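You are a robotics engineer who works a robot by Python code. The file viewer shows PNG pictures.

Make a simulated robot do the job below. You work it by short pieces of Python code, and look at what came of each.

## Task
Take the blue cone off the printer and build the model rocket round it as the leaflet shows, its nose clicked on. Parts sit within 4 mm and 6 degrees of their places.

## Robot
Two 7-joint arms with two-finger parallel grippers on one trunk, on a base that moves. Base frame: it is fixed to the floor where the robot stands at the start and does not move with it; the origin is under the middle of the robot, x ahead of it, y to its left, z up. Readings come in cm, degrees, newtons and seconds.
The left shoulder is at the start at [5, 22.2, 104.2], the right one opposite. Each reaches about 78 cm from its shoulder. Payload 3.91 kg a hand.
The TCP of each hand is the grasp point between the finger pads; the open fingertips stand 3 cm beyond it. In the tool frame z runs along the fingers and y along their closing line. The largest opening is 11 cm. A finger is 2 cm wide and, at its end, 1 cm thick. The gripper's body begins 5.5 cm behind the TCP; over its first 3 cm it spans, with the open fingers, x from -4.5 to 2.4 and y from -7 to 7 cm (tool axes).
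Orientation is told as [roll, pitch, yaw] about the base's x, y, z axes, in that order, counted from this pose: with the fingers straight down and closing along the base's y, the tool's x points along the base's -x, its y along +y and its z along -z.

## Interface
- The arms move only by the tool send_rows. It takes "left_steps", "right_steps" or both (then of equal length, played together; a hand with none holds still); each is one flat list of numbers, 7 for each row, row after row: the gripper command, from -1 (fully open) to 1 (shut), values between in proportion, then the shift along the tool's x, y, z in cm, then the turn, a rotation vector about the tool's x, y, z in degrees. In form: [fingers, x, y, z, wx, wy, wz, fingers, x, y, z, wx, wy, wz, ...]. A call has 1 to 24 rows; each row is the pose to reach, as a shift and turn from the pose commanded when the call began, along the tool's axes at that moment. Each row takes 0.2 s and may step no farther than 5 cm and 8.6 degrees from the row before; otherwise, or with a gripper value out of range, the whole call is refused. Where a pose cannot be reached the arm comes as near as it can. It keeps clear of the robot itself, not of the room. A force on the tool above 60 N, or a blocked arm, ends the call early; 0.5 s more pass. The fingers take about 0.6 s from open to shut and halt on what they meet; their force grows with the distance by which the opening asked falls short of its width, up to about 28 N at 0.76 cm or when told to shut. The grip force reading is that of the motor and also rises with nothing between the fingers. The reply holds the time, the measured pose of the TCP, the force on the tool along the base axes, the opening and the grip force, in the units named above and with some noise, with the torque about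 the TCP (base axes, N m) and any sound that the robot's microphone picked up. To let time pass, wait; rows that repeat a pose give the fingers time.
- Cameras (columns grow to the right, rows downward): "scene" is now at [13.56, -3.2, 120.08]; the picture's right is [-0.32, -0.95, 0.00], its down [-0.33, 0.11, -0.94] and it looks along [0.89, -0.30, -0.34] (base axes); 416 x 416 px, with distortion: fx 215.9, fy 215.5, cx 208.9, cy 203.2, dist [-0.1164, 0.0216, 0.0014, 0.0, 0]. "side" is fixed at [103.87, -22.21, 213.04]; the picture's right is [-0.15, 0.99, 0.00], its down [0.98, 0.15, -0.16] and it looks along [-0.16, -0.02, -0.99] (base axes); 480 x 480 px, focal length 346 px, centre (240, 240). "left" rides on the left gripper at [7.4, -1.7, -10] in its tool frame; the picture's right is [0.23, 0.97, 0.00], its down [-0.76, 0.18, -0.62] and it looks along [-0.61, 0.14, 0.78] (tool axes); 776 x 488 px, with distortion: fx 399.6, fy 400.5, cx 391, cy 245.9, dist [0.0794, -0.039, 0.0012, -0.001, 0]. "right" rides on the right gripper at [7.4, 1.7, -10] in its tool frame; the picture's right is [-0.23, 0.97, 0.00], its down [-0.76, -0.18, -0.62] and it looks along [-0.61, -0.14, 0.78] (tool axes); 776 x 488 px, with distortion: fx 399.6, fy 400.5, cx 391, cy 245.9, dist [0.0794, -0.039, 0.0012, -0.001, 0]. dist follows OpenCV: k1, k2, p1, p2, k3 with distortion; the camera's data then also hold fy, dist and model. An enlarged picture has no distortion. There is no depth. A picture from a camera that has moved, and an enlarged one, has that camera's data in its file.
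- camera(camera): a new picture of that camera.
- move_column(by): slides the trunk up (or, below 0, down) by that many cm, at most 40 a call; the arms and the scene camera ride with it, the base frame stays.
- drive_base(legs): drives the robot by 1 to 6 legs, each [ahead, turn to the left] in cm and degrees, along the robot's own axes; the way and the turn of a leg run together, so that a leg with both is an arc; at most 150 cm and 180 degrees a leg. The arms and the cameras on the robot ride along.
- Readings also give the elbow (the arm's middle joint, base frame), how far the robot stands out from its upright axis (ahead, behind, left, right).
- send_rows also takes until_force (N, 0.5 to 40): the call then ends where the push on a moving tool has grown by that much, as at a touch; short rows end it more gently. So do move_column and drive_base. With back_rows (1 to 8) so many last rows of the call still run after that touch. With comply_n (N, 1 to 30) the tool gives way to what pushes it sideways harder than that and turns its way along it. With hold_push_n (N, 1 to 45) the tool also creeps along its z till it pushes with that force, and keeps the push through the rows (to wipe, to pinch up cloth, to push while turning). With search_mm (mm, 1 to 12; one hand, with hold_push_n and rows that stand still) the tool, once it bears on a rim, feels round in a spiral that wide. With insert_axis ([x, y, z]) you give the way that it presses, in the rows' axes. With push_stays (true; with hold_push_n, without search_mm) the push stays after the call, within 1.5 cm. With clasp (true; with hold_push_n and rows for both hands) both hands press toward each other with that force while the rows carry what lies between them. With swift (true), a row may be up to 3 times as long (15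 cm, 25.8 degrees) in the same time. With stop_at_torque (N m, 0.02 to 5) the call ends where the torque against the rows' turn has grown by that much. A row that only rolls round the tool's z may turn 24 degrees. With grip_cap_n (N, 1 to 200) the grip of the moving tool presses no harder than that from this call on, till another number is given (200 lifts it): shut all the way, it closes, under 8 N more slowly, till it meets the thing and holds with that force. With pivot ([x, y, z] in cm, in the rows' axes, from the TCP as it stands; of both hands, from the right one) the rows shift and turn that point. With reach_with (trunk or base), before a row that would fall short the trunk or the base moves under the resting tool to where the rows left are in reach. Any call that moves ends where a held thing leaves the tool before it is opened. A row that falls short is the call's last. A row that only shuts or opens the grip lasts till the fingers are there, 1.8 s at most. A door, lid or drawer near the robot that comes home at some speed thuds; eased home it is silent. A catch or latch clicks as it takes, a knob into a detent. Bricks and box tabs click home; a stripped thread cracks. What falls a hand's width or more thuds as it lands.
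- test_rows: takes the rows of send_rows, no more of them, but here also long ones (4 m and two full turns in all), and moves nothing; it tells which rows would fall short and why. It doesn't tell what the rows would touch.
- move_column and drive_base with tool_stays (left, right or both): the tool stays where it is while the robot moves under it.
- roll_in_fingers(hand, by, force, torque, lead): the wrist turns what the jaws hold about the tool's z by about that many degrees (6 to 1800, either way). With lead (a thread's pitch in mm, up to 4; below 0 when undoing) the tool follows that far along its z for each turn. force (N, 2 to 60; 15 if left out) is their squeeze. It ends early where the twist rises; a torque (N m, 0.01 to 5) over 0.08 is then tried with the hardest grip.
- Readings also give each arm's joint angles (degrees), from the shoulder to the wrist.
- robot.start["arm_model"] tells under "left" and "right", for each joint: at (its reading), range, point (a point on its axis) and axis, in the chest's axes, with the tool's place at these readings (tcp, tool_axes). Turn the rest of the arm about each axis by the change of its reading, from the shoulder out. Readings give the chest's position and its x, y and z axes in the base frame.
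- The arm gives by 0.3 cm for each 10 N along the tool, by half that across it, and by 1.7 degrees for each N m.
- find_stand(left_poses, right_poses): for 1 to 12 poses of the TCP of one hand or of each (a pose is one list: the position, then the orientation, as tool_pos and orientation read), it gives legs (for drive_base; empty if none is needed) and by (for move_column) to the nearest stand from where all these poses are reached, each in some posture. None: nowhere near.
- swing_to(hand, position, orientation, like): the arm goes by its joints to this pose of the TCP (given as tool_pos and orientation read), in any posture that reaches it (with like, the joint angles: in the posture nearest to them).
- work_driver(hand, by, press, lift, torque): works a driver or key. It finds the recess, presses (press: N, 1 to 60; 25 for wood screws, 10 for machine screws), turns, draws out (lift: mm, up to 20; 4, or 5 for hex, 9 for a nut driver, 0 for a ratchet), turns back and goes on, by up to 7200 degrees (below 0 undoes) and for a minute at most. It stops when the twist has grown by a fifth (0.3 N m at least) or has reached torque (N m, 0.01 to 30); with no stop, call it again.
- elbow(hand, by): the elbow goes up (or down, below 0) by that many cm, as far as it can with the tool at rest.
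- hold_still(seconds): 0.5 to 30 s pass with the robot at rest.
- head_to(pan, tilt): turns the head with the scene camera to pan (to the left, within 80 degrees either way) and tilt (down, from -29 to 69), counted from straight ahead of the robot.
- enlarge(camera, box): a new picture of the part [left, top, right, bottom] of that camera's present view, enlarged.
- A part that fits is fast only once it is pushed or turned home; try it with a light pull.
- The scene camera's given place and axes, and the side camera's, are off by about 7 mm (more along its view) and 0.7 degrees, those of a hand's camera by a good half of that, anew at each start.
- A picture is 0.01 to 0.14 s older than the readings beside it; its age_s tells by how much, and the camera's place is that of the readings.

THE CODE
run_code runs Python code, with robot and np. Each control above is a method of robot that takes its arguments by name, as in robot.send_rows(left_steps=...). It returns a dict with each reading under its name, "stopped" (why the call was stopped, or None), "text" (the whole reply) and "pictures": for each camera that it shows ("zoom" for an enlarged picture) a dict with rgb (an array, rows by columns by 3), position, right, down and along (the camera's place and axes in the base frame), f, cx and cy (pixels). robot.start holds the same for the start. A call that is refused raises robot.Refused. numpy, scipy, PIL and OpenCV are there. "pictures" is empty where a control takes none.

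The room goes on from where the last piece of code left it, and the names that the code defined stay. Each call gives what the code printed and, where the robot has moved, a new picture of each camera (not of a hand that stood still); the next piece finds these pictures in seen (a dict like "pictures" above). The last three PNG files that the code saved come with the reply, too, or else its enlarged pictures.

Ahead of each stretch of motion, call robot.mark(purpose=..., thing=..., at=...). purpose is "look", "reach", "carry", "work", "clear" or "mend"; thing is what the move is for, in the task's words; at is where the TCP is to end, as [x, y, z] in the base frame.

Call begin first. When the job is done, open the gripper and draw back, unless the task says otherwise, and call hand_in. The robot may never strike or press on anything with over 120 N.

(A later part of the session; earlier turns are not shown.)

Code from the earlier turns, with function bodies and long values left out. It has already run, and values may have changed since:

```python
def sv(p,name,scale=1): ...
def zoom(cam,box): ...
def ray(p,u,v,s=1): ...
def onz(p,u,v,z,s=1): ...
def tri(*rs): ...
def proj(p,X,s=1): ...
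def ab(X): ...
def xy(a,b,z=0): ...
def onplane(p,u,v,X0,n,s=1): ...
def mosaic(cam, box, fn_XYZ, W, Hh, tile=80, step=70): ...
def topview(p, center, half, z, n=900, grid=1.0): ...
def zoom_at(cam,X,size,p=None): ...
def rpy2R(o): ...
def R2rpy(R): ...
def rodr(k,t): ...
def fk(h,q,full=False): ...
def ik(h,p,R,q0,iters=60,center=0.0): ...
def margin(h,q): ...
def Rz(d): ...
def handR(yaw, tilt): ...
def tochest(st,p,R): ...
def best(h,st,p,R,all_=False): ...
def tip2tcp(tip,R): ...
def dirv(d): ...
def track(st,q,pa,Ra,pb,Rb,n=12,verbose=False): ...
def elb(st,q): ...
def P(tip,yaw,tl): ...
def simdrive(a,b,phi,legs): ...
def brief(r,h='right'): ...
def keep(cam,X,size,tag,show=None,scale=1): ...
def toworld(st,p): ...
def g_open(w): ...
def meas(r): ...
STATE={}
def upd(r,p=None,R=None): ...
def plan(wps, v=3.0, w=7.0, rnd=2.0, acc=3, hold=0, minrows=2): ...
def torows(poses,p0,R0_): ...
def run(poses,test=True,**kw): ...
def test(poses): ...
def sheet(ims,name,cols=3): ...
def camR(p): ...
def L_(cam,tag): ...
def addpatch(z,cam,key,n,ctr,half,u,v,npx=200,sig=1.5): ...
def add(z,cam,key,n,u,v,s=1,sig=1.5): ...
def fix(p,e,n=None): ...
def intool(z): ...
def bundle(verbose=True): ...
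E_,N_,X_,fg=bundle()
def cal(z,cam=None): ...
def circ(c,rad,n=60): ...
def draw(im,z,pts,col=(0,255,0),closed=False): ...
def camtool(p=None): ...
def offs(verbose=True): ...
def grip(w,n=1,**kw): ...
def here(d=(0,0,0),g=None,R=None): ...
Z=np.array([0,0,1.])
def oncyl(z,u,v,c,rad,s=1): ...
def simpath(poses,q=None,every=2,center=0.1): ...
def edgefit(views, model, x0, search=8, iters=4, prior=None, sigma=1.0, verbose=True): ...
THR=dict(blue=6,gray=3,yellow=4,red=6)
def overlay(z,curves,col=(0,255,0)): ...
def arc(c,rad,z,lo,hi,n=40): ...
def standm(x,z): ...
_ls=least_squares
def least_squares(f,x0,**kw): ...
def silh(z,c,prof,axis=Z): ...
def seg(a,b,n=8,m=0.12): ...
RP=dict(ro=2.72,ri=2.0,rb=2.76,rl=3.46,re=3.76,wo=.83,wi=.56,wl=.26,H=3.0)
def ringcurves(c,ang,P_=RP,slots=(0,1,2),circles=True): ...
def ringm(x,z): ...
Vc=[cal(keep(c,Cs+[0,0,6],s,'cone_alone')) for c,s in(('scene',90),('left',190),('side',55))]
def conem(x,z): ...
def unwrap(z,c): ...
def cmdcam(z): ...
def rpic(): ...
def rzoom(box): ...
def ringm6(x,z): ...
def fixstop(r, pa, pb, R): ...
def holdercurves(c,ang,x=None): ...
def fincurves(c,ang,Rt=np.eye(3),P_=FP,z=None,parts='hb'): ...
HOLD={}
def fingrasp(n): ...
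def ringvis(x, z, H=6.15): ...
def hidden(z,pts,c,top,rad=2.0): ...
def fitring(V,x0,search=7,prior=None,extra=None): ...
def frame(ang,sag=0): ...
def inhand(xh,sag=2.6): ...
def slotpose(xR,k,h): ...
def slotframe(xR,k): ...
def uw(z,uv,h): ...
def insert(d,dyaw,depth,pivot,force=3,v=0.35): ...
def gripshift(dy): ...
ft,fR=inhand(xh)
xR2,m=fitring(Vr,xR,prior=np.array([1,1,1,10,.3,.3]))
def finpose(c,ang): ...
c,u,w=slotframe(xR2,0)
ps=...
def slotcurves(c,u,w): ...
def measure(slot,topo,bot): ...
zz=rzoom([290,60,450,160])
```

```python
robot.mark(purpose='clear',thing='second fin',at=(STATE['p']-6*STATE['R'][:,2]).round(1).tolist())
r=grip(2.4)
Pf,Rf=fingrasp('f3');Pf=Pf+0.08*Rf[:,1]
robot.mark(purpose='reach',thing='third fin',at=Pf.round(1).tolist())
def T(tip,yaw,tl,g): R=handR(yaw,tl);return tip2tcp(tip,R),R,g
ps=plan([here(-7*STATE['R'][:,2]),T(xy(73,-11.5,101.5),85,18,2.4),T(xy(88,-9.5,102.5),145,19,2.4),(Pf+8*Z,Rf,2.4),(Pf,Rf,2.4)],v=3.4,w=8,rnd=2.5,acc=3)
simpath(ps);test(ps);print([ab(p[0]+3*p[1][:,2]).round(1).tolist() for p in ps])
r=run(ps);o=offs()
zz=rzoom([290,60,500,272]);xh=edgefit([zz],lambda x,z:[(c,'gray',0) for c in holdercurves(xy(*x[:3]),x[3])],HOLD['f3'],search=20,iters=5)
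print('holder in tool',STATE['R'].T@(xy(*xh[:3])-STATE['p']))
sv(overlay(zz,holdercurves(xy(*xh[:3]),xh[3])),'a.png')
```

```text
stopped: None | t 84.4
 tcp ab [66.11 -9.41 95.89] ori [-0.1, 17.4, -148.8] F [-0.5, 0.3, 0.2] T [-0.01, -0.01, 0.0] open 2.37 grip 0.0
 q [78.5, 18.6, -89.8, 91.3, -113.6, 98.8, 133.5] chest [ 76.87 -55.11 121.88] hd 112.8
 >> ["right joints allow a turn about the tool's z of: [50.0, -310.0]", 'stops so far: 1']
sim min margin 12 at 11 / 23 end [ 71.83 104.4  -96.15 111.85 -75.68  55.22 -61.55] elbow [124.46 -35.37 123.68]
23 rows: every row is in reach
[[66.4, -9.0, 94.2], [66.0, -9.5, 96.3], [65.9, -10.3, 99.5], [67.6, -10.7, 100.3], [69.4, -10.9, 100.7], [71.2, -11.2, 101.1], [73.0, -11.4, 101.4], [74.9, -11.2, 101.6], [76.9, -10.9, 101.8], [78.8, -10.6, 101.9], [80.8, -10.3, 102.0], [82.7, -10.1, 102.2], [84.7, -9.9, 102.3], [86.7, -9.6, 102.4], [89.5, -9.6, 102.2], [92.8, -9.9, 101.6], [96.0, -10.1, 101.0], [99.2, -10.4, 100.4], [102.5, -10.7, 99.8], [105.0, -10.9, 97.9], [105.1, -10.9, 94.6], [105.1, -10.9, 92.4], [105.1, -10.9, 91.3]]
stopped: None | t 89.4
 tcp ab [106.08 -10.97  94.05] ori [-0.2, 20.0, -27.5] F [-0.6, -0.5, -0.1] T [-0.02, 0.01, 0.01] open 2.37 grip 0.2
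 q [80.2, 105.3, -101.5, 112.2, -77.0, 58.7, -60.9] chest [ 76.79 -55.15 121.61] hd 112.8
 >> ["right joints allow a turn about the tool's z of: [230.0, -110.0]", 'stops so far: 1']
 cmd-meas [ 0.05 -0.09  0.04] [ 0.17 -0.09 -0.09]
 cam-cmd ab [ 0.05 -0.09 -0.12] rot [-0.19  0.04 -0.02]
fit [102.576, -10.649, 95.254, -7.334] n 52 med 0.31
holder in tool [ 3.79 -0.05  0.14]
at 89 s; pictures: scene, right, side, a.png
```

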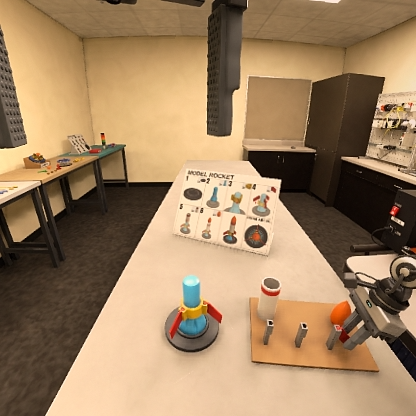

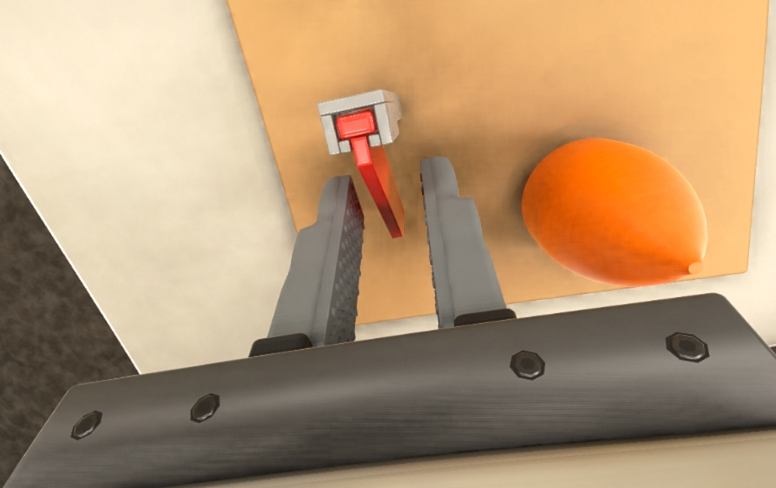

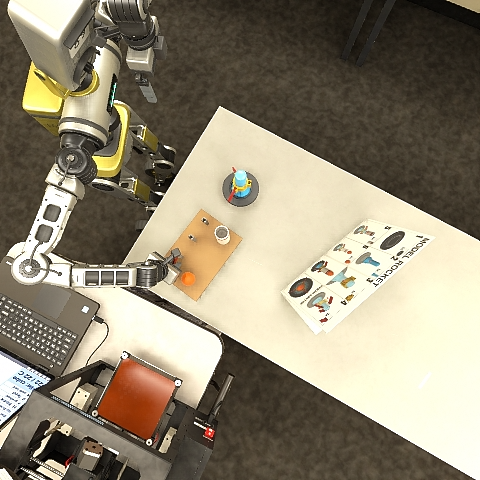

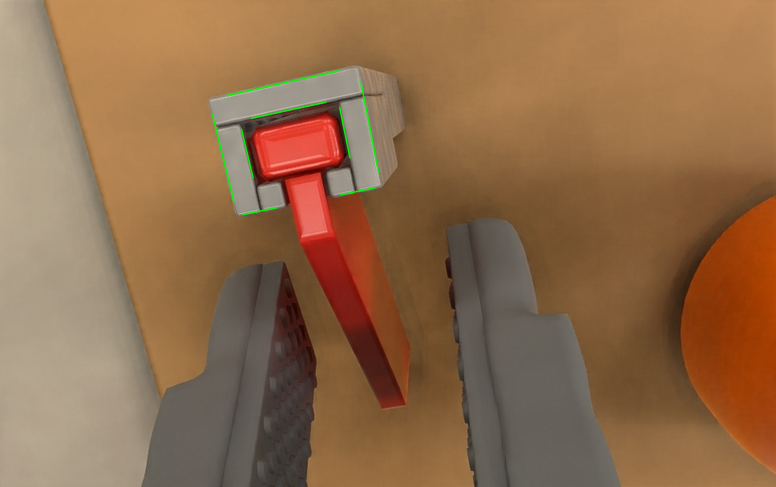

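```python
r=gripshift(-0.04)
ft,fR=inhand(xh);ft[1]=0.0;print(ft)
Vr=[cal(keep(c_,xy(70,-4.2,96),s,'ring_f2')) for c_,s in(('scene',60),('side',45))]
xR3,m=fitring(Vr,xR2,prior=np.array([1,1,1,10,.3,.3]))
xs_,m=fitring(Vr[1:],xR2,prior=np.array([1,1,.001,10,.001,.001]))
Ph,Rh=slotpose(xR3,2,3.0+0.6)
robot.mark(purpose='carry',thing='third fin',at=(Ph-3.7*Z).round(1).tolist())
c,u,w=slotframe(xR3,2)
r=run(plan([here(3.4*Z)],v=0.5,acc=1),until_force=6)
ps=plan([here(8.5*Z),finpose(xy(86,-3.5,108),50),finpose(c+1.5*u+xy(3,1,9.5),102),(Ph+2.2*Z+0.4*u,Rh,0),(Ph,Rh,0)],v=3.2,w=8,rnd=1.5,acc=3)
simpath(ps);test(ps);print([ab(p[0]+p[1]@ft).round(1).tolist() for p in ps])
sheet([overlay(z,m_,(255,0,0)) for z,m_ in zip(Vr,[ringm6(xR3,z) for z in Vr])],'a.png',2)
```

```text
stopped: None | t 90.8
 tcp ab [106.09 -10.99  94.05] ori [-0.2, 20.0, -27.5] F [0.3, 0.3, 0.2] T [0.01, 0.0, -0.01] open 0.32 grip 28.5
 q [80.2, 105.3, -101.5, 112.2, -77.1, 58.7, -60.8] chest [ 76.79 -55.15 121.61] hd 112.8
 >> ["right joints allow a turn about the tool's z of: [230.0, -110.0]", 'stops so far: 1']
 cmd-meas [ 0.04 -0.1   0.04] [ 0.17 -0.09 -0.09]
[3.73 0.   0.12]
fit [70.169, -4.239, 96.849, 232.751, 1.347, 1.788] n 248 med 0.31
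fit [70.072, -4.169, 96.846, 231.699, 1.071, 2.03] n 139 med 0.26
stopped: None | t 92.6
 tcp ab [106.1  -11.02  97.43] ori [-0.2, 20.0, -27.5] F [0.1, 0.1, 0.3] T [-0.02, -0.02, 0.01] open 0.32 grip 28.0
 q [84.5, 107.3, -98.3, 114.1, -76.5, 65.8, -58.8] chest [ 76.9  -55.18 121.6 ] hd 112.8
 >> ["right joints allow a turn about the tool's z of: [230.0, -110.0]", 'stops so far: 1']
 cmd-meas [ 0.04 -0.06  0.06] [ 0.17 -0.09 -0.09]
sim min margin 11 at 17 / 21 end [  87.14    5.73  -97.     29.43  -78.04   99.88 -156.09] elbow [ 84.78 -14.06 120.44]
21 rows: every row is in reach
[[102.6, -10.6, 99.7], [102.6, -10.6, 101.7], [102.6, -10.6, 104.8], [101.5, -10.2, 107.2], [99.1, -9.3, 107.3], [96.8, -8.4, 107.4], [94.5, -7.5, 107.5], [92.2, -6.5, 107.7], [90.0, -5.5, 107.8], [87.9, -4.5, 107.9], [85.8, -3.5, 108.0], [83.6, -3.0, 107.7], [81.4, -2.4, 107.5], [79.2, -1.8, 107.2], [77.1, -1.1, 107.0], [75.0, -0.4, 106.8], [72.8, 0.4, 106.5], [70.8, 0.5, 105.5], [69.3, -0.7, 103.3], [68.9, -1.2, 101.5], [69.0, -1.4, 100.4]]
at 93 s; pictures: scene, right, side, a.png
```

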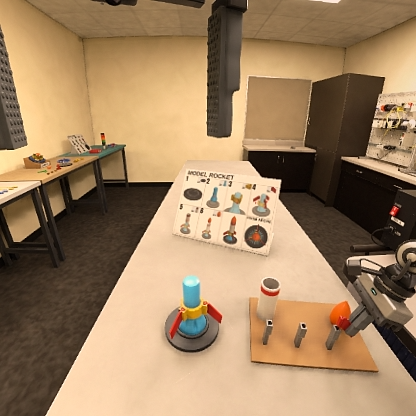

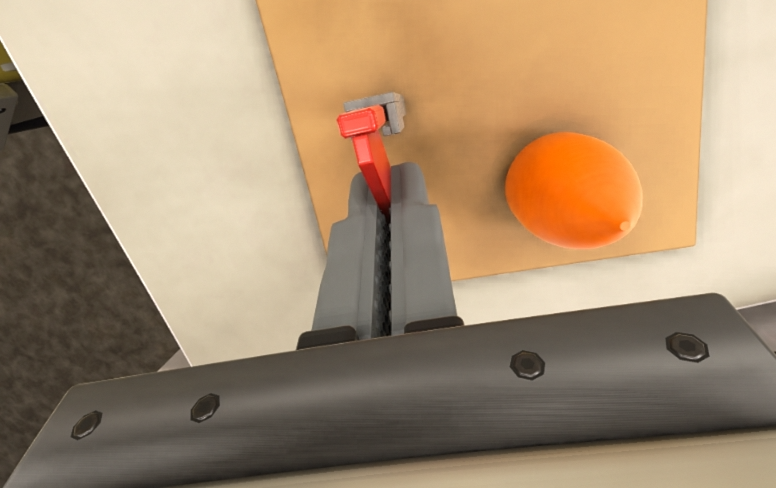

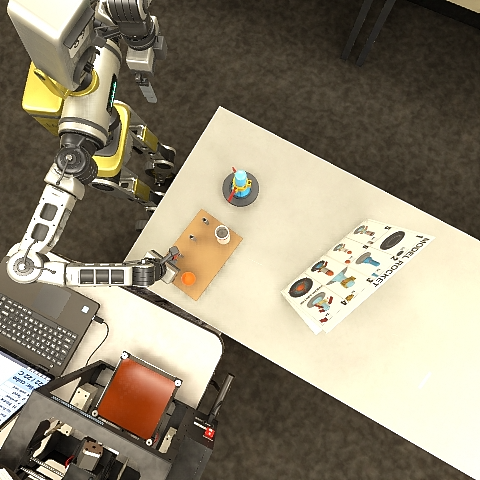

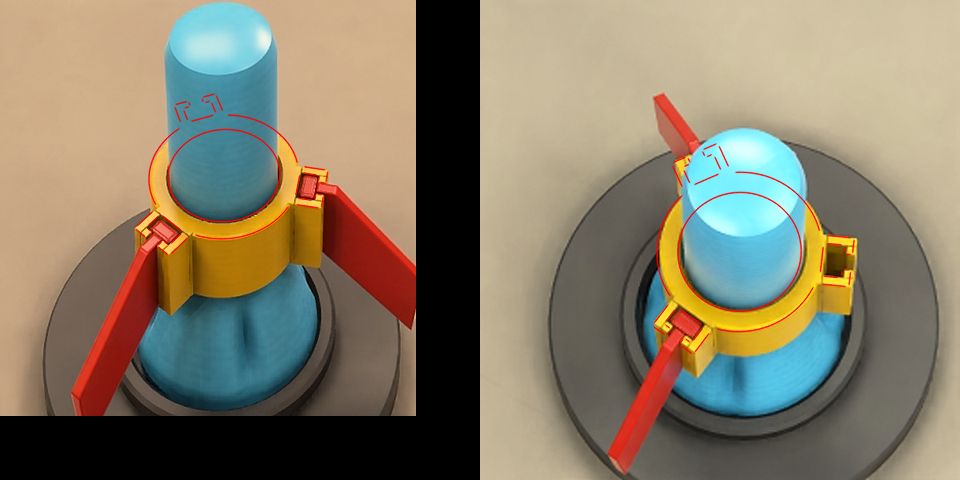

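```python
r=run(ps);o=offs()
zz=rzoom([290,60,450,160]);sv(zz,'a.png')
```

```text
stopped: None | t 97.4
 tcp ab [67.58  1.85 99.56] ori [0.0, 17.2, 92.1] F [0.2, -0.4, -0.6] T [0.05, -0.02, -0.02] open 0.32 grip 27.8
 q [85.9, 6.1, -91.5, 30.0, -83.3, 101.2, -155.5] chest [ 76.94 -55.07 122.02] hd 112.8
 >> ["right joints allow a turn about the tool's z of: [330.0, -10.0]", 'stops so far: 1']
 cmd-meas [ 0.03  0.04 -0.12] [-0.2  -0.01  0.03]
 cam-cmd ab [-0.08 -0.06 -0.17] rot [ 0.05 -0.01  0.02]
at 97 s; pictures: scene, right, side, a.png
```

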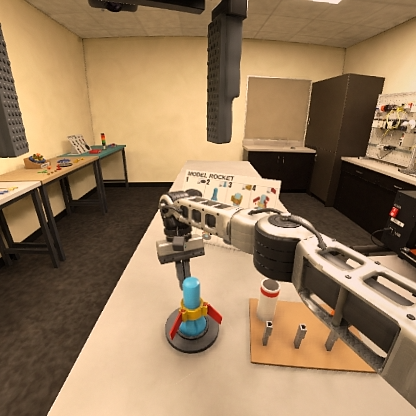

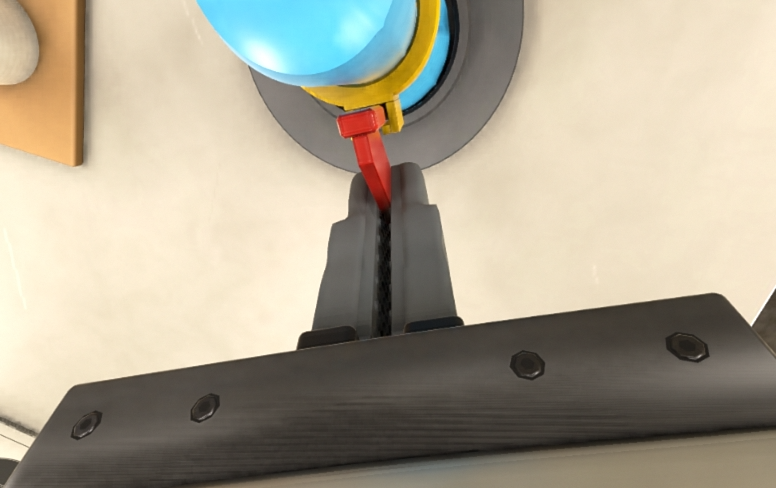

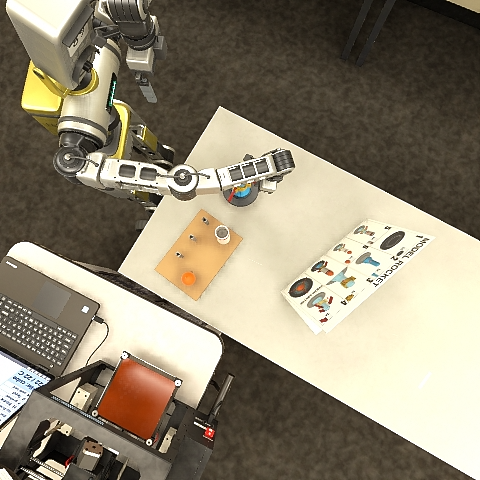

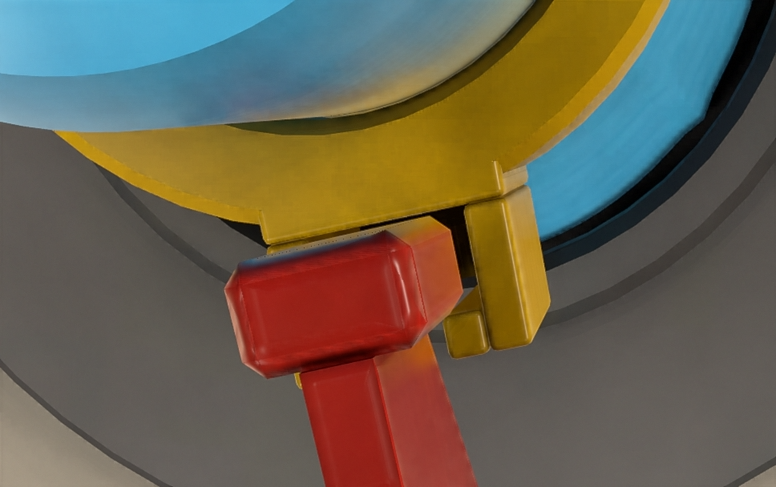

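```python
measure(dict(backR=(464,205),lipR_wall=(481,309),outR=(531,343),backLo=(266,245),backRo=(503,196),backL=(305,237)),[(238,264),(224,289),(243,361),(268,378),(412,346),(427,322),(411,247),(387,230)],[(429,215),(450,229),(463,288)])
```

```text
{'backR': array([-0.27,  0.5 ]), 'lipR_wall': array([0.42, 0.47]), 'outR': array([0.72, 0.77]), 'backLo': array([-0.3, -0.9]), 'backRo': array([-0.27,  0.78]), 'backL': array([-0.29, -0.62])}
top centre [-0.03 -0.02] size [0.6  1.02] yaw 0.2861188676494728
bottom [[-0.283, 0.35], [-0.172, 0.464], [0.199, 0.468]]
slot centre [ 0.07 -0.06] width 1.679 yaw -0.9212940548390175 head bottom [ 0.02 -0.04] -> move [ 0.05 -0.02]
at 97 s; pictures: none, as the robot has not moved
```

```python
r=insert(0.045*u-0.005*w,-0.9,4.1,c)
zz=rzoom([290,60,450,160]);sv(zz,'a.png')
```

```text
stopped: stopped in row 12 (right hand): the force on the tool changed by as much as was asked; the commanded pose now lies on the row's line, as far along as the tool got | t 100.3
 tcp ab [67.56  1.96 95.88] ori [0.0, 17.3, 91.2] F [-0.1, 0.5, 1.1] T [-0.05, 0.0, -0.03] open 0.32 grip 28.3
 q [82.6, 4.7, -92.1, 26.7, -84.1, 98.1, -156.8] chest [ 76.95 -55.07 122.01] hd 112.8
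 >> ["right joints allow a turn about the tool's z of: [330.0, -10.0]", 'stops so far: 1', "stopped in row 12 (right hand): the force on the tool changed by as much as was asked; the commanded pose now lies on the row's line, as far along as the tool got"]
 cmd-meas [0. 0. 0.] [0. 0. 0.]
sunk 3.5662982927554197
at 100 s; pictures: scene, right, side, a.png
```

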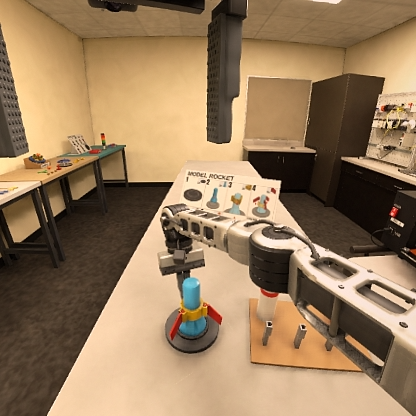

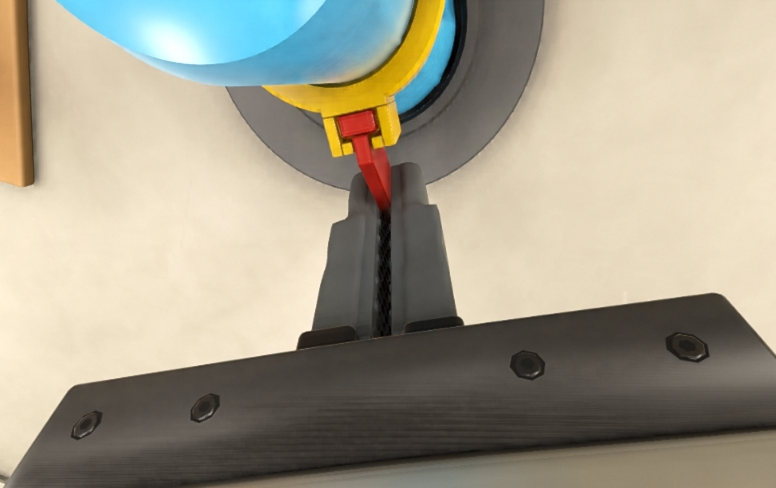

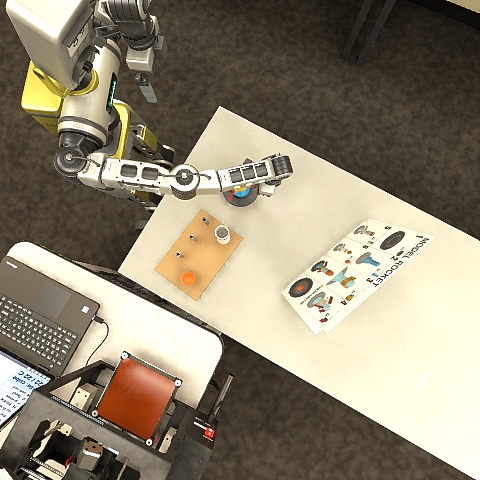

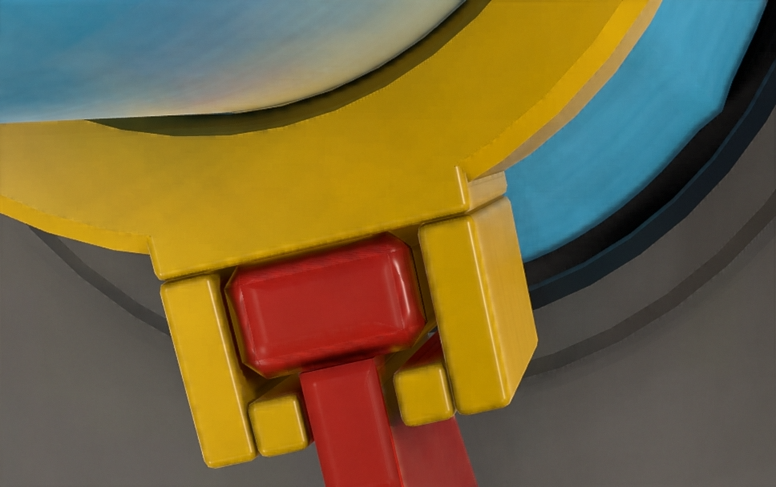

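```python
robot.mark(purpose='clear',thing='third fin',at=(STATE['p']+8*Z).round(1).tolist())
r=grip(2.4)
Ct=X_['tube'].copy();Pt,Rt_,_=T(Ct-3.2*Z,160,30,7)
robot.mark(purpose='reach',thing='white tube',at=Pt.round(1).tolist())
ps=plan([here(8*Z),T(xy(74,3,104.5),260,20,3.5),T(xy(85,1,104.5),190,27,7),(Pt+6*Z,Rt_,7),(Pt,Rt_,7)],v=3.2,w=8,rnd=2,acc=3)
q=simpath(ps);test(ps);print([ab(p[0]+3*p[1][:,2]).round(1).tolist() for p in ps])
r=run(ps);o=offs()
zz=rzoom([250,40,570,241+40]);sv(zz,'a.png')
Vr=[cal(keep(c_,xy(70,-4.2,96),s,'ring_f3')) for c_,s in(('scene',90),('side',60))]
sheet([z['rgb'] for z in Vr],'b.png',2)
```

```text
stopped: None | t 100.8
 tcp ab [67.56  2.01 95.92] ori [0.0, 17.3, 91.2] F [-0.1, 0.7, -0.1] T [-0.02, 0.01, 0.0] open 2.4 grip 0.0
 q [82.5, 4.2, -92.2, 25.7, -84.2, 98.1, -157.3] chest [ 76.95 -55.06 122.02] hd 112.8
 >> ["right joints allow a turn about the tool's z of: [330.0, -10.0]", 'stops so far: 1']
sim min margin 10 at 3 / 23 end [ 77.41  80.91 -89.45 106.43 -82.    51.64 -26.91] elbow [119.67 -24.6  120.74]
23 rows: every row is in reach
[[68.0, 1.1, 94.1], [68.0, 1.1, 96.1], [68.0, 1.1, 99.2], [69.0, 1.4, 101.6], [70.4, 1.9, 102.4], [71.9, 2.3, 103.3], [73.4, 2.8, 104.1], [74.7, 2.8, 104.5], [75.9, 2.5, 104.5], [77.0, 2.3, 104.5], [78.2, 2.0, 104.5], [79.4, 1.8, 104.5], [80.7, 1.6, 104.5], [81.9, 1.4, 104.5], [83.1, 1.2, 104.5], [84.4, 1.1, 104.5], [85.6, 0.8, 104.2], [86.7, 0.3, 103.5], [87.8, -0.1, 102.9], [89.0, -0.6, 102.2], [89.4, -0.7, 99.2], [89.4, -0.7, 97.1], [89.4, -0.7, 96.1]]
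stopped: None | t 105.8
 tcp ab [90.84 -1.36 98.74] ori [0.0, 29.9, -40.6] F [0.4, 0.3, 0.7] T [0.0, 0.01, 0.0] open 7.01 grip 0.0
 q [72.5, 81.2, -83.6, 107.0, -82.9, 52.8, -26.2] chest [ 76.96 -55.06 122.02] hd 112.8
 >> ["right joints allow a turn about the tool's z of: [190.0, -140.0]", 'stops so far: 1']
 cmd-meas [-0.02  0.12 -0.05] [ 0.07  0.08 -0.02]
 cam-cmd ab [ 0.11 -0.18 -0.03] rot [-0.26 -0.06 -0.15]
at 106 s; pictures: scene, right, side, a.png, b.png
```

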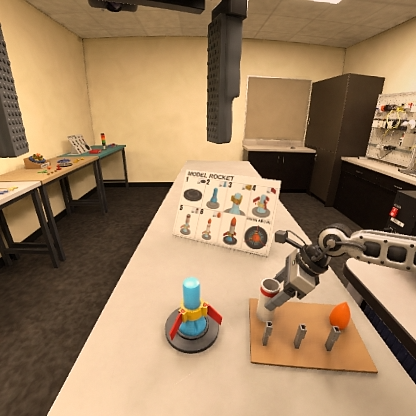

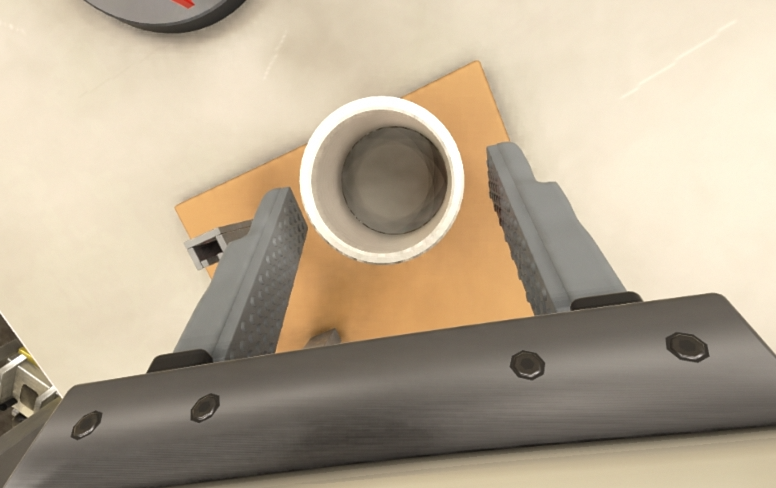

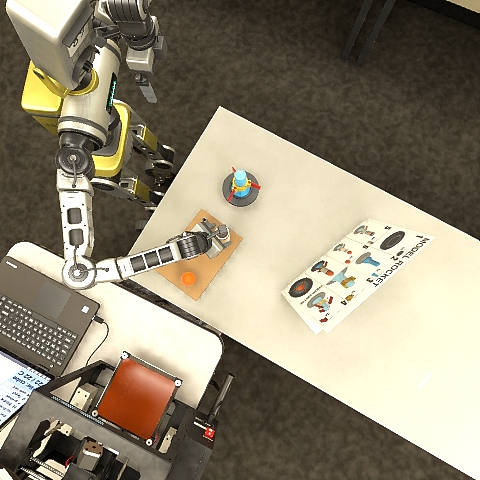

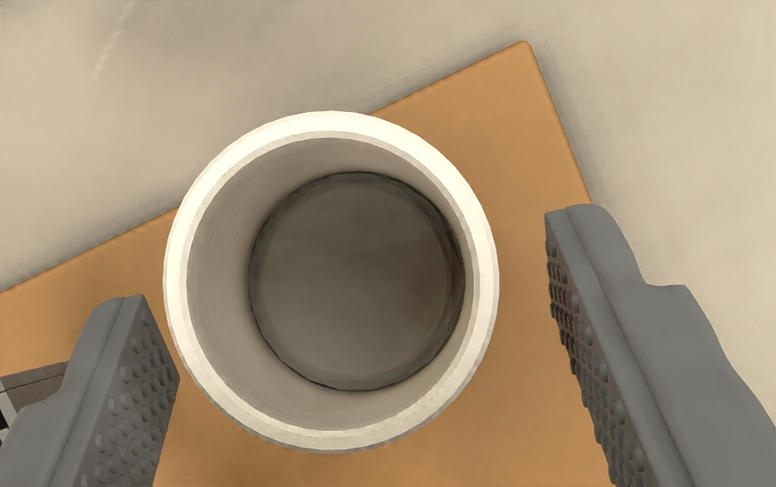

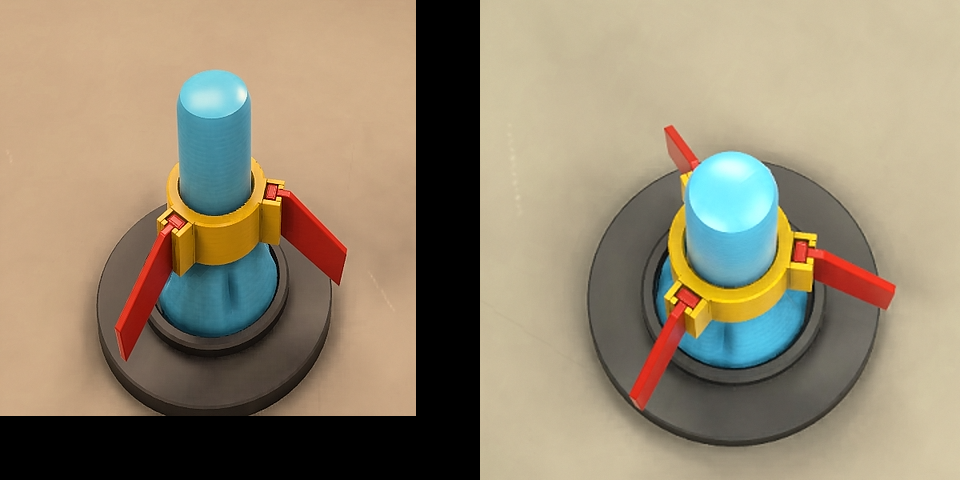

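```python
xt=edgefit([zz],lambda x,z:[(circ(xy(*x[:3]),2.30,80),'gray',0),(circ(xy(x[0],x[1],x[2]-0.1),x[3],80),'gray',0)],list(ab(Ct))+[2.0],search=8)
xp=edgefit([zz],lambda x,z:[(circ(xy(*x[:3]),2.0,80),'gray',0)],[xt[0],xt[1],95.6],search=8)
print('tube top in tool',STATE['R'].T@(xy(*xt[:3])-STATE['p']))
def stemm(x,z):
    c=xy(x[0],x[1],x[2]);s=silh(z,c,[(h,1.935) for h in np.linspace(-4.0,-1,20)]);return [(s[0],'blue',0),(s[1],'blue',0),(arc(c,x[3],z,130,230),'blue',0)]
old=edgefit([Vc[0],Vc[2]],stemm,[70.06,-4.07,103.1,1.75],search=6)
new=edgefit(Vr,stemm,old,search=6,prior=np.array([1,1,.001,.001]))
sv(overlay(zz,[circ(xy(*xt[:3]),2.3),circ(xy(xt[0],xt[1],xt[2]-.1),xt[3]),circ(xy(*xp[:3]),2.0)],(255,0,0)),'a.png')
```

```text
fit [89.389, -0.713, 99.305, 2.07] n 83 med 0.94
fit [89.259, -0.691, 94.709] n 49 med 1.04
tube top in tool [1.6  0.03 0.21]
fit [70.062, -4.071, 102.809, 1.958] n 159 med 0.3
fit [70.145, -4.208, 102.809, 1.958] n 164 med 0.27
at 106 s; pictures: a.png
```

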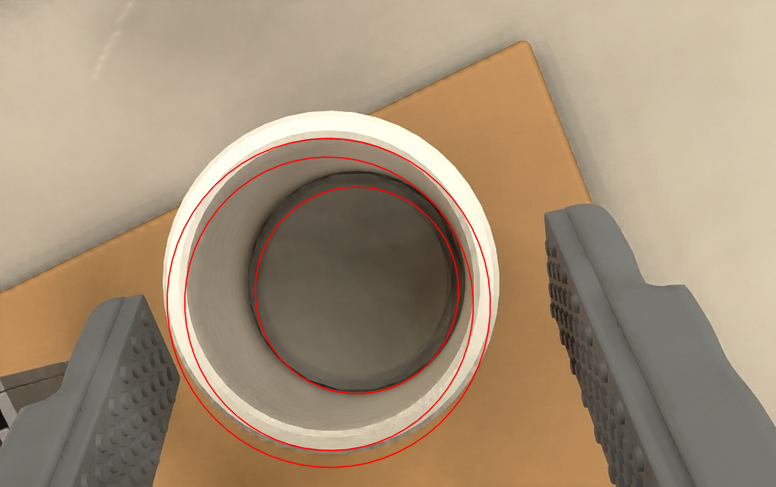

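```python
pts=np.array([ab(onz(zz,*uv,99.25)) for uv in [(163,285),(499,280),(331,111),(331,454)]])
def cfit(pts):
    s=_ls(lambda x:np.hypot(pts[:,0]-x[0],pts[:,1]-x[1])-x[2],[pts[:,0].mean(),pts[:,1].mean(),2]);return s.x
c0_=cfit(pts);print(c0_)
xt=edgefit([zz],lambda x,z:[(circ(xy(x[0],x[1],99.2),x[2],80),'gray',0),(circ(xy(x[0],x[1],99.2),x[3],80),'gray',0)],list(c0_)+[2.03],search=4)
pp_=cfit(np.array([ab(onz(zz,*uv,95.7)) for uv in [(249,283),(466,280),(357,172),(357,391)]]));print('inner',pp_)
print('tube top in tool',STATE['R'].T@(xy(xt[0],xt[1],99.29)-STATE['p']))
```

```text
[89.16 -0.55  2.39]
fit [89.16, -0.557, 2.403, 2.052] n 139 med 0.09
inner [89.16 -0.5   1.99]
tube top in tool [1.83 0.1  0.36]
at 106 s; pictures: none, as the robot has not moved
```

```python
Ctube=xy(xt[0],xt[1],99.29)
p=STATE['p']+0.5*dirv(160)+0.1*STATE['R'][:,1];R=STATE['R']
r=run([((STATE['p']+p)/2,R,6.4),(p,R,5.8),(p,R,5.4),(p,R,0),(p,R,0)])
zz=rzoom([230,50,550,251+40])
xt2=edgefit([zz],lambda x,z:[(circ(xy(x[0],x[1],99.2),x[2],80),'gray',0),(circ(xy(x[0],x[1],99.2),x[3],80),'gray',0)],xt,search=5)
tube_t=STATE['R'].T@(xy(xt2[0],xt2[1],99.29)-STATE['p']);print(tube_t)
Cstem=xy(70.02,-4.33,103.05)
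Rq=handR(160,30);Ph=Cstem+(11.1+1.0)*Z-Rq@tube_t
robot.mark(purpose='carry',thing='white tube',at=(Ph-7.2*Z).round(1).tolist())
ps=plan([here(11*Z),here(17.5*Z+xy(-3,-.5)),(Ph+1.6*Z+xy(2.5,.4),Rq,0),(Ph,Rq,0)],v=2.6,rnd=2,acc=4)
simpath(ps);test(ps);print([ab(p[0]+p[1]@tube_t-11.1*Z).round(1).tolist() for p in ps])
```

```text
stopped: None | t 107.4
 tcp ab [90.35 -1.07 98.9 ] ori [0.0, 29.8, -40.6] F [-0.1, 0.0, 0.3] T [0.04, 0.02, 0.02] open 4.59 grip 27.6
 q [72.6, 80.1, -83.4, 106.3, -83.2, 53.2, -25.7] chest [ 76.95 -55.06 122.02] hd 112.8
 >> ["right joints allow a turn about the tool's z of: [190.0, -140.0]", 'stops so far: 1']
 cmd-meas [ 0.03  0.08 -0.21] [ 0.13  0.15 -0.02]
fit [89.172, -0.597, 2.357, 2.081] n 141 med 0.66
[ 1.37 -0.04  0.1 ]
sim min margin 35 at 8 / 17 end [ 93.99  50.11 -78.1  106.56 -88.48  74.03  10.47] elbow [107.34 -14.61 124.02]
17 rows: every row is in reach
[[89.2, -0.6, 88.8], [89.2, -0.6, 90.0], [89.2, -0.6, 91.9], [89.2, -0.6, 94.4], [89.2, -0.6, 96.8], [88.9, -0.6, 99.3], [88.1, -0.8, 101.6], [87.0, -1.0, 103.8], [85.4, -1.3, 105.5], [83.0, -1.8, 105.7], [80.6, -2.3, 105.7], [78.1, -2.8, 105.7], [75.7, -3.3, 105.7], [73.3, -3.8, 105.5], [71.6, -4.1, 105.0], [70.5, -4.2, 104.4], [70.0, -4.3, 104.1]]
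at 107 s; pictures: scene, right, side, 277_zoom.png
```

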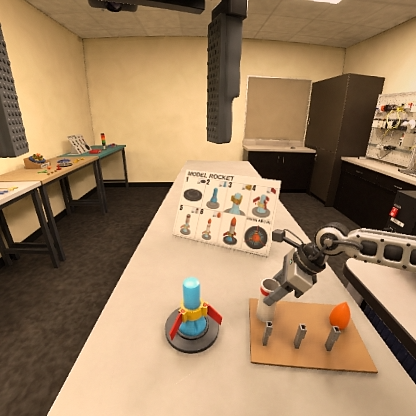

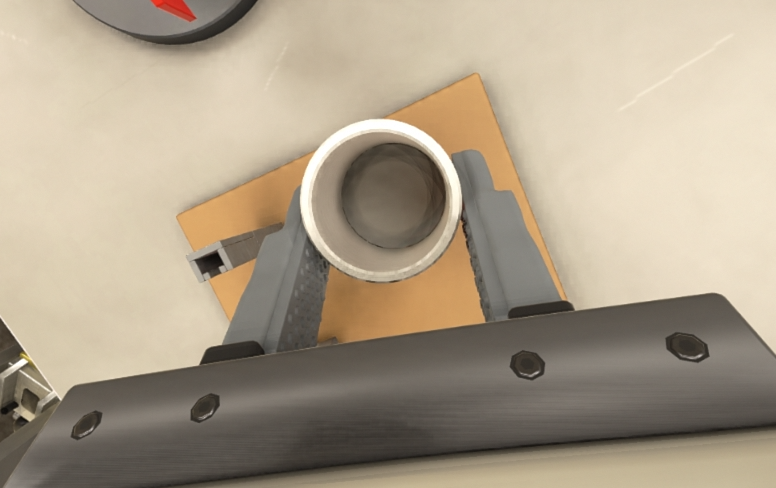

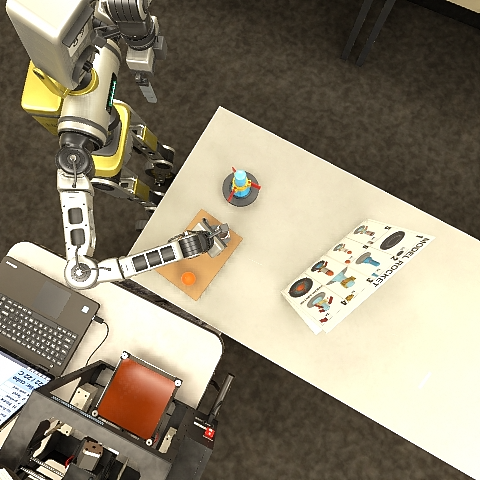

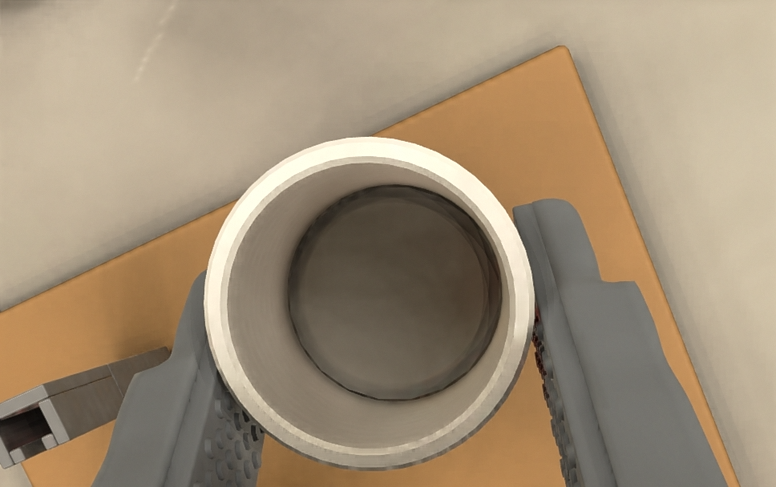

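```python
r=run(ps);o=offs()
zz=rzoom([280,100,500,238+60]);sv(zz,'a.png')
Vt=[cal(keep(c_,xy(70,-4.2,106),s,'tube_hover')) for c_,s in(('scene',110),('side',70))]
sheet([z['rgb'] for z in Vt],'b.png',2)
```

```text
stopped: None | t 111.2
 tcp ab [ 71.12  -4.75 114.7 ] ori [0.0, 29.8, -40.6] F [0.1, -0.3, -0.8] T [0.0, 0.0, -0.01] open 4.59 grip 27.9
 q [94.8, 49.9, -78.8, 106.3, -88.1, 74.0, 10.7] chest [ 76.89 -55.05 122.01] hd 112.8
 >> ["right joints allow a turn about the tool's z of: [160.0, -180.0]", 'stops so far: 1']
 cmd-meas [ 0.08  0.01 -0.15] [ 0.13  0.15 -0.02]
 cam-cmd ab [ 0.04 -0.08 -0.01] rot [-0.16 -0.08 -0.17]
at 111 s; pictures: scene, right, side, a.png, b.png
```

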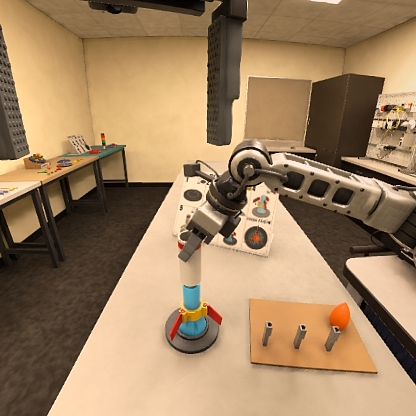

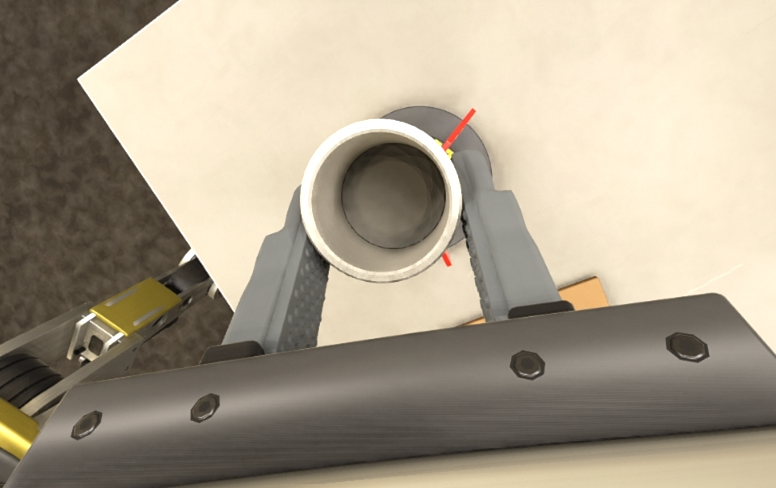

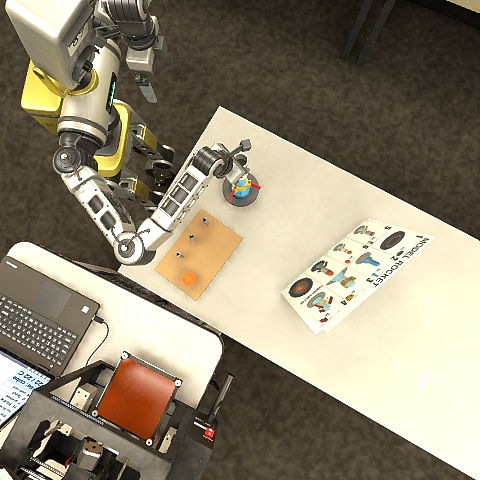

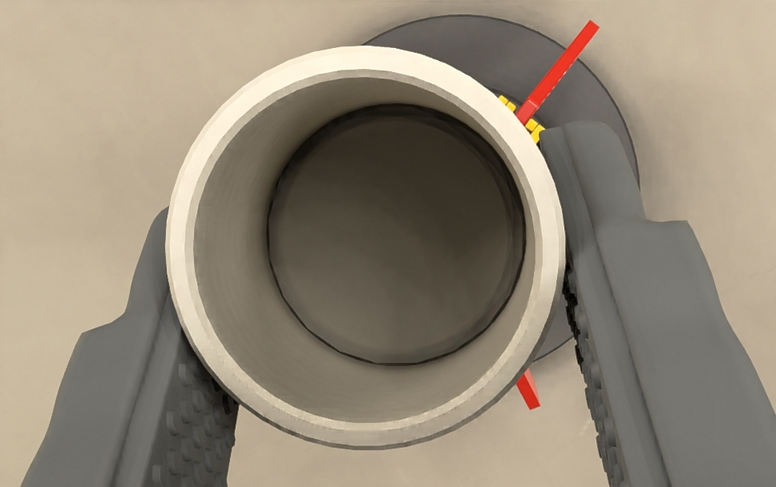

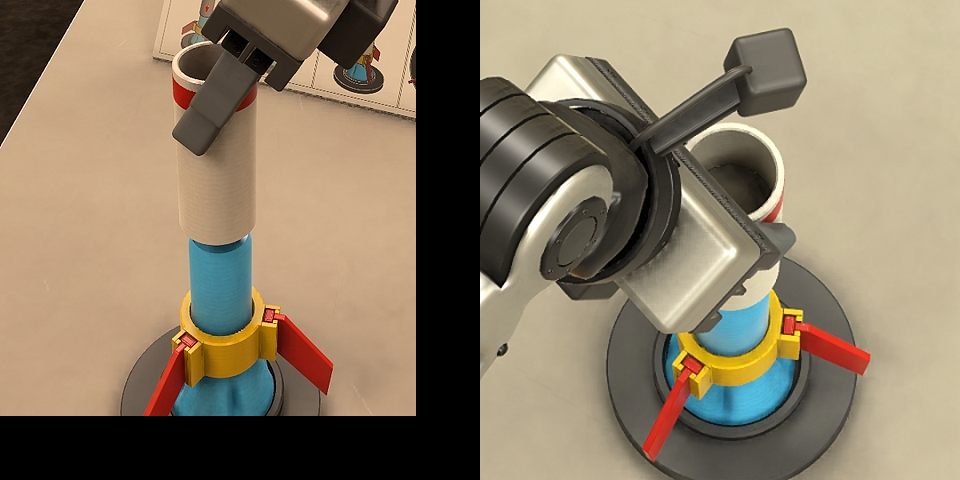

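```python
Vt=[cal(keep(c_,xy(70,-4.2,104),s,'tube_hover2')) for c_,s in(('scene',50),('side',36),('left',130))]
sheet([Vt[0]['rgb'],Vt[1]['rgb']],'a.png',2);sv(Vt[2],'b.png')
```

```text
at 111 s; pictures: a.png, b.png
```

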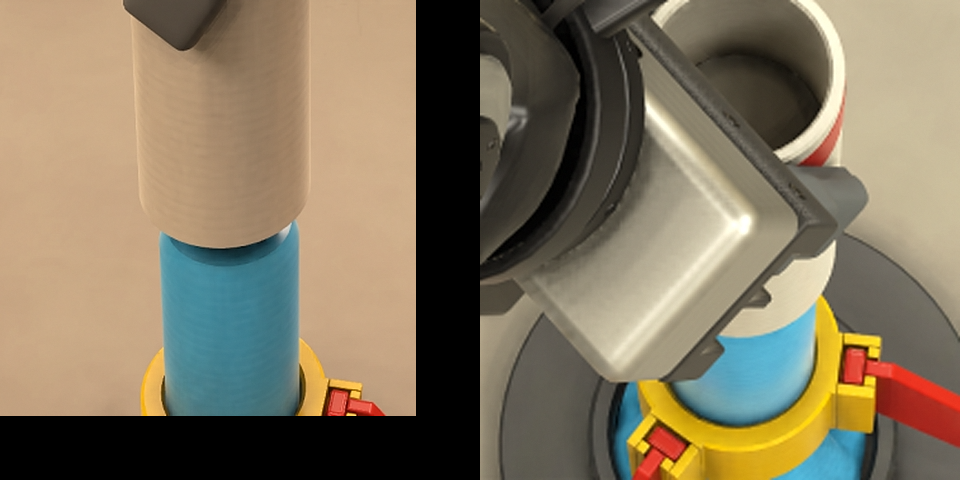

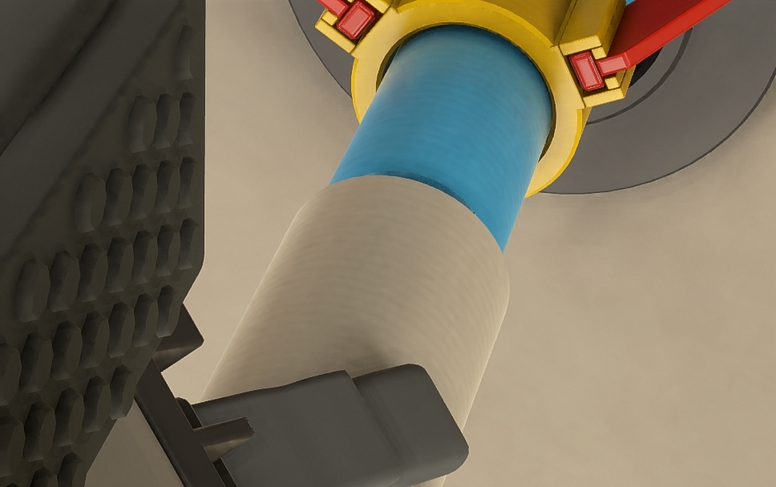

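```python
THR['gray']=1.2
def shifted(z,d): q=dict(z);q['position']=z['position']+d;return q
def stemm2(x,z):
    c=xy(x[0],x[1],102.8);s=silh(z,c,[(h,1.935) for h in np.linspace(-3.0,-0.8,20)]);return [(s[0],'blue',0),(s[1],'blue',0)]
Vs2=[]
for z in Vt:
    xs=edgefit([z],stemm2,[70.145,-4.208] if z['cam']!='left' else [69.63,-3.96],search=6,prior=np.array([.05,.05]) if False else np.array([.3,.3]));Vs2.append(shifted(z,xy(70.145-xs[0],-4.208-xs[1])))
def tubem(x,z):
    c=xy(*x[:3]);ax=xy(x[3],x[4],1);ax/=np.linalg.norm(ax);o_=[]
    s=silh(z,c,[(h,x[5]) for h in np.linspace(.3,4.5 if z['cam']!='side' else 2.2,25)],ax)
    o_+=[(s[0],'gray',0),(s[1],'gray',0)] if z['cam']!='side' else []
    o_.append((arc(c+ax*.08,x[5],z,-50 if z['cam']!='side' else -5,50),'blue',0))
    if z['cam']=='side': o_.append((arc(c+ax*11.0,x[5],z,95,200),'gray',0))
    return o_
xu=edgefit(Vs2,tubem,[70.02,-4.25,104.1,0,0,2.35],search=6,prior=np.array([1,1,1,.03,.03,.1]))
sheet([overlay(z,tubem(xu,z)+stemm2([70.145,-4.208],z),(255,0,0)) [:, :480] if z['cam']!='left' else overlay(z,tubem(xu,z)+stemm2([70.145,-4.208],z),(255,0,0))[:480,150:630] for z in Vs2],'a.png',3)
xt3=edgefit([zz],lambda x,z:[(circ(xy(x[0],x[1],115.05),x[2],80),'gray',0),(circ(xy(x[0],x[1],115.05),x[3],80),'gray',0)],[70.02,-4.33,2.37,2.05],search=5)
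print('bulkhead',cfit(np.array([ab(onz(zz,*uv,111.55)) for uv in [(268,236),(526,232),(397,104),(397,365)]])))
```

```text
fit [70.149, -4.345] n 42 med 0.05
fit [70.134, -4.185] n 18 med 0.31
fit [69.679, -4.344] n 42 med 0.07
fit [70.061, -4.294, 104.307, -0.004, 0.006, 2.318] n 198 med 0.36
fit [70.06, -4.349, 2.387, 2.04] n 155 med 0.17
bulkhead [70.05 -4.3   1.98]
at 111 s; pictures: a.png
```

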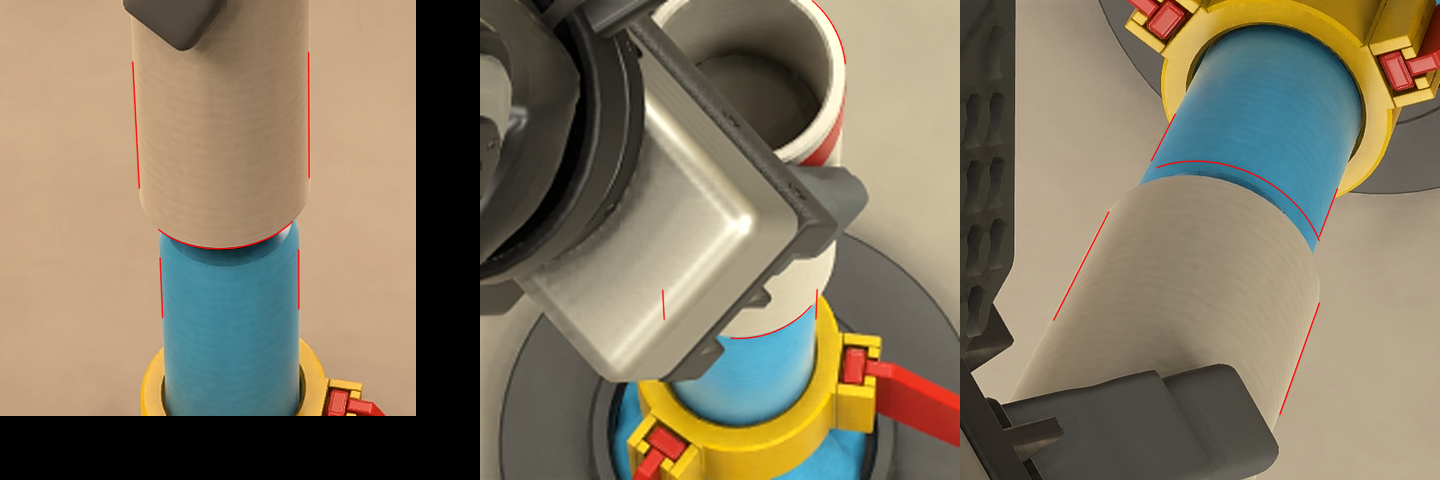

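```python
THR['gray']=3
xa,_=fitring([cal(L_('scene','tube_hover'))],[70.15,-4.2,96.85,232,0,0],search=5,prior=np.array([1,1,.001,5,.3,.3]))
xb_,_=fitring([Vt[1]],[70.15,-4.2,96.85,232,0,0],search=5,prior=np.array([1,1,.001,5,.3,.3]))
xc_,_=fitring([Vr[0],Vr[1]],[70.15,-4.2,96.85,232,0,0],search=5)
THR['gray']=1.2
xu=edgefit(Vt[:2],tubem,xu,search=6,prior=np.array([1,1,1,.03,.03,.1]))
xu2=edgefit(Vt[:2],tubem,list(xu[:3])+[0,0,xu[5]],search=6,prior=np.array([1,1,1,.0001,.0001,.1]))
THR['gray']=3
z6=rzoom([390,100,520,182]);im=overlay(z6,ringm6(xc_,z6),(0,0,255));sv(im,'a.png')
xst=edgefit([zz],lambda x,z:[(np.array([xy(x[0],x[1],88.45)+6.85*dirv(t) for t in np.r_[np.linspace(75,160,40),np.linspace(15,30,10)]]),'gray',0)],[70,-4.2],search=6)
```

```text
fit [70.207, -4.404, 96.85, 231.761, 0.216, 0.241] n 126 med 0.27
fit [70.087, -4.287, 96.85, 231.785, -0.09, 1.775] n 141 med 0.17
fit [70.146, -4.295, 96.827, 231.923, 3.038, 1.015] n 266 med 0.53
fit [70.041, -4.319, 104.208, -0.006, 0.009, 2.328] n 151 med 0.36
fit [70.032, -4.312, 104.197, 0.0, -0.0, 2.326] n 134 med 0.31
fit [69.819, -4.279] n 40 med 0.08
at 111 s; pictures: a.png
```

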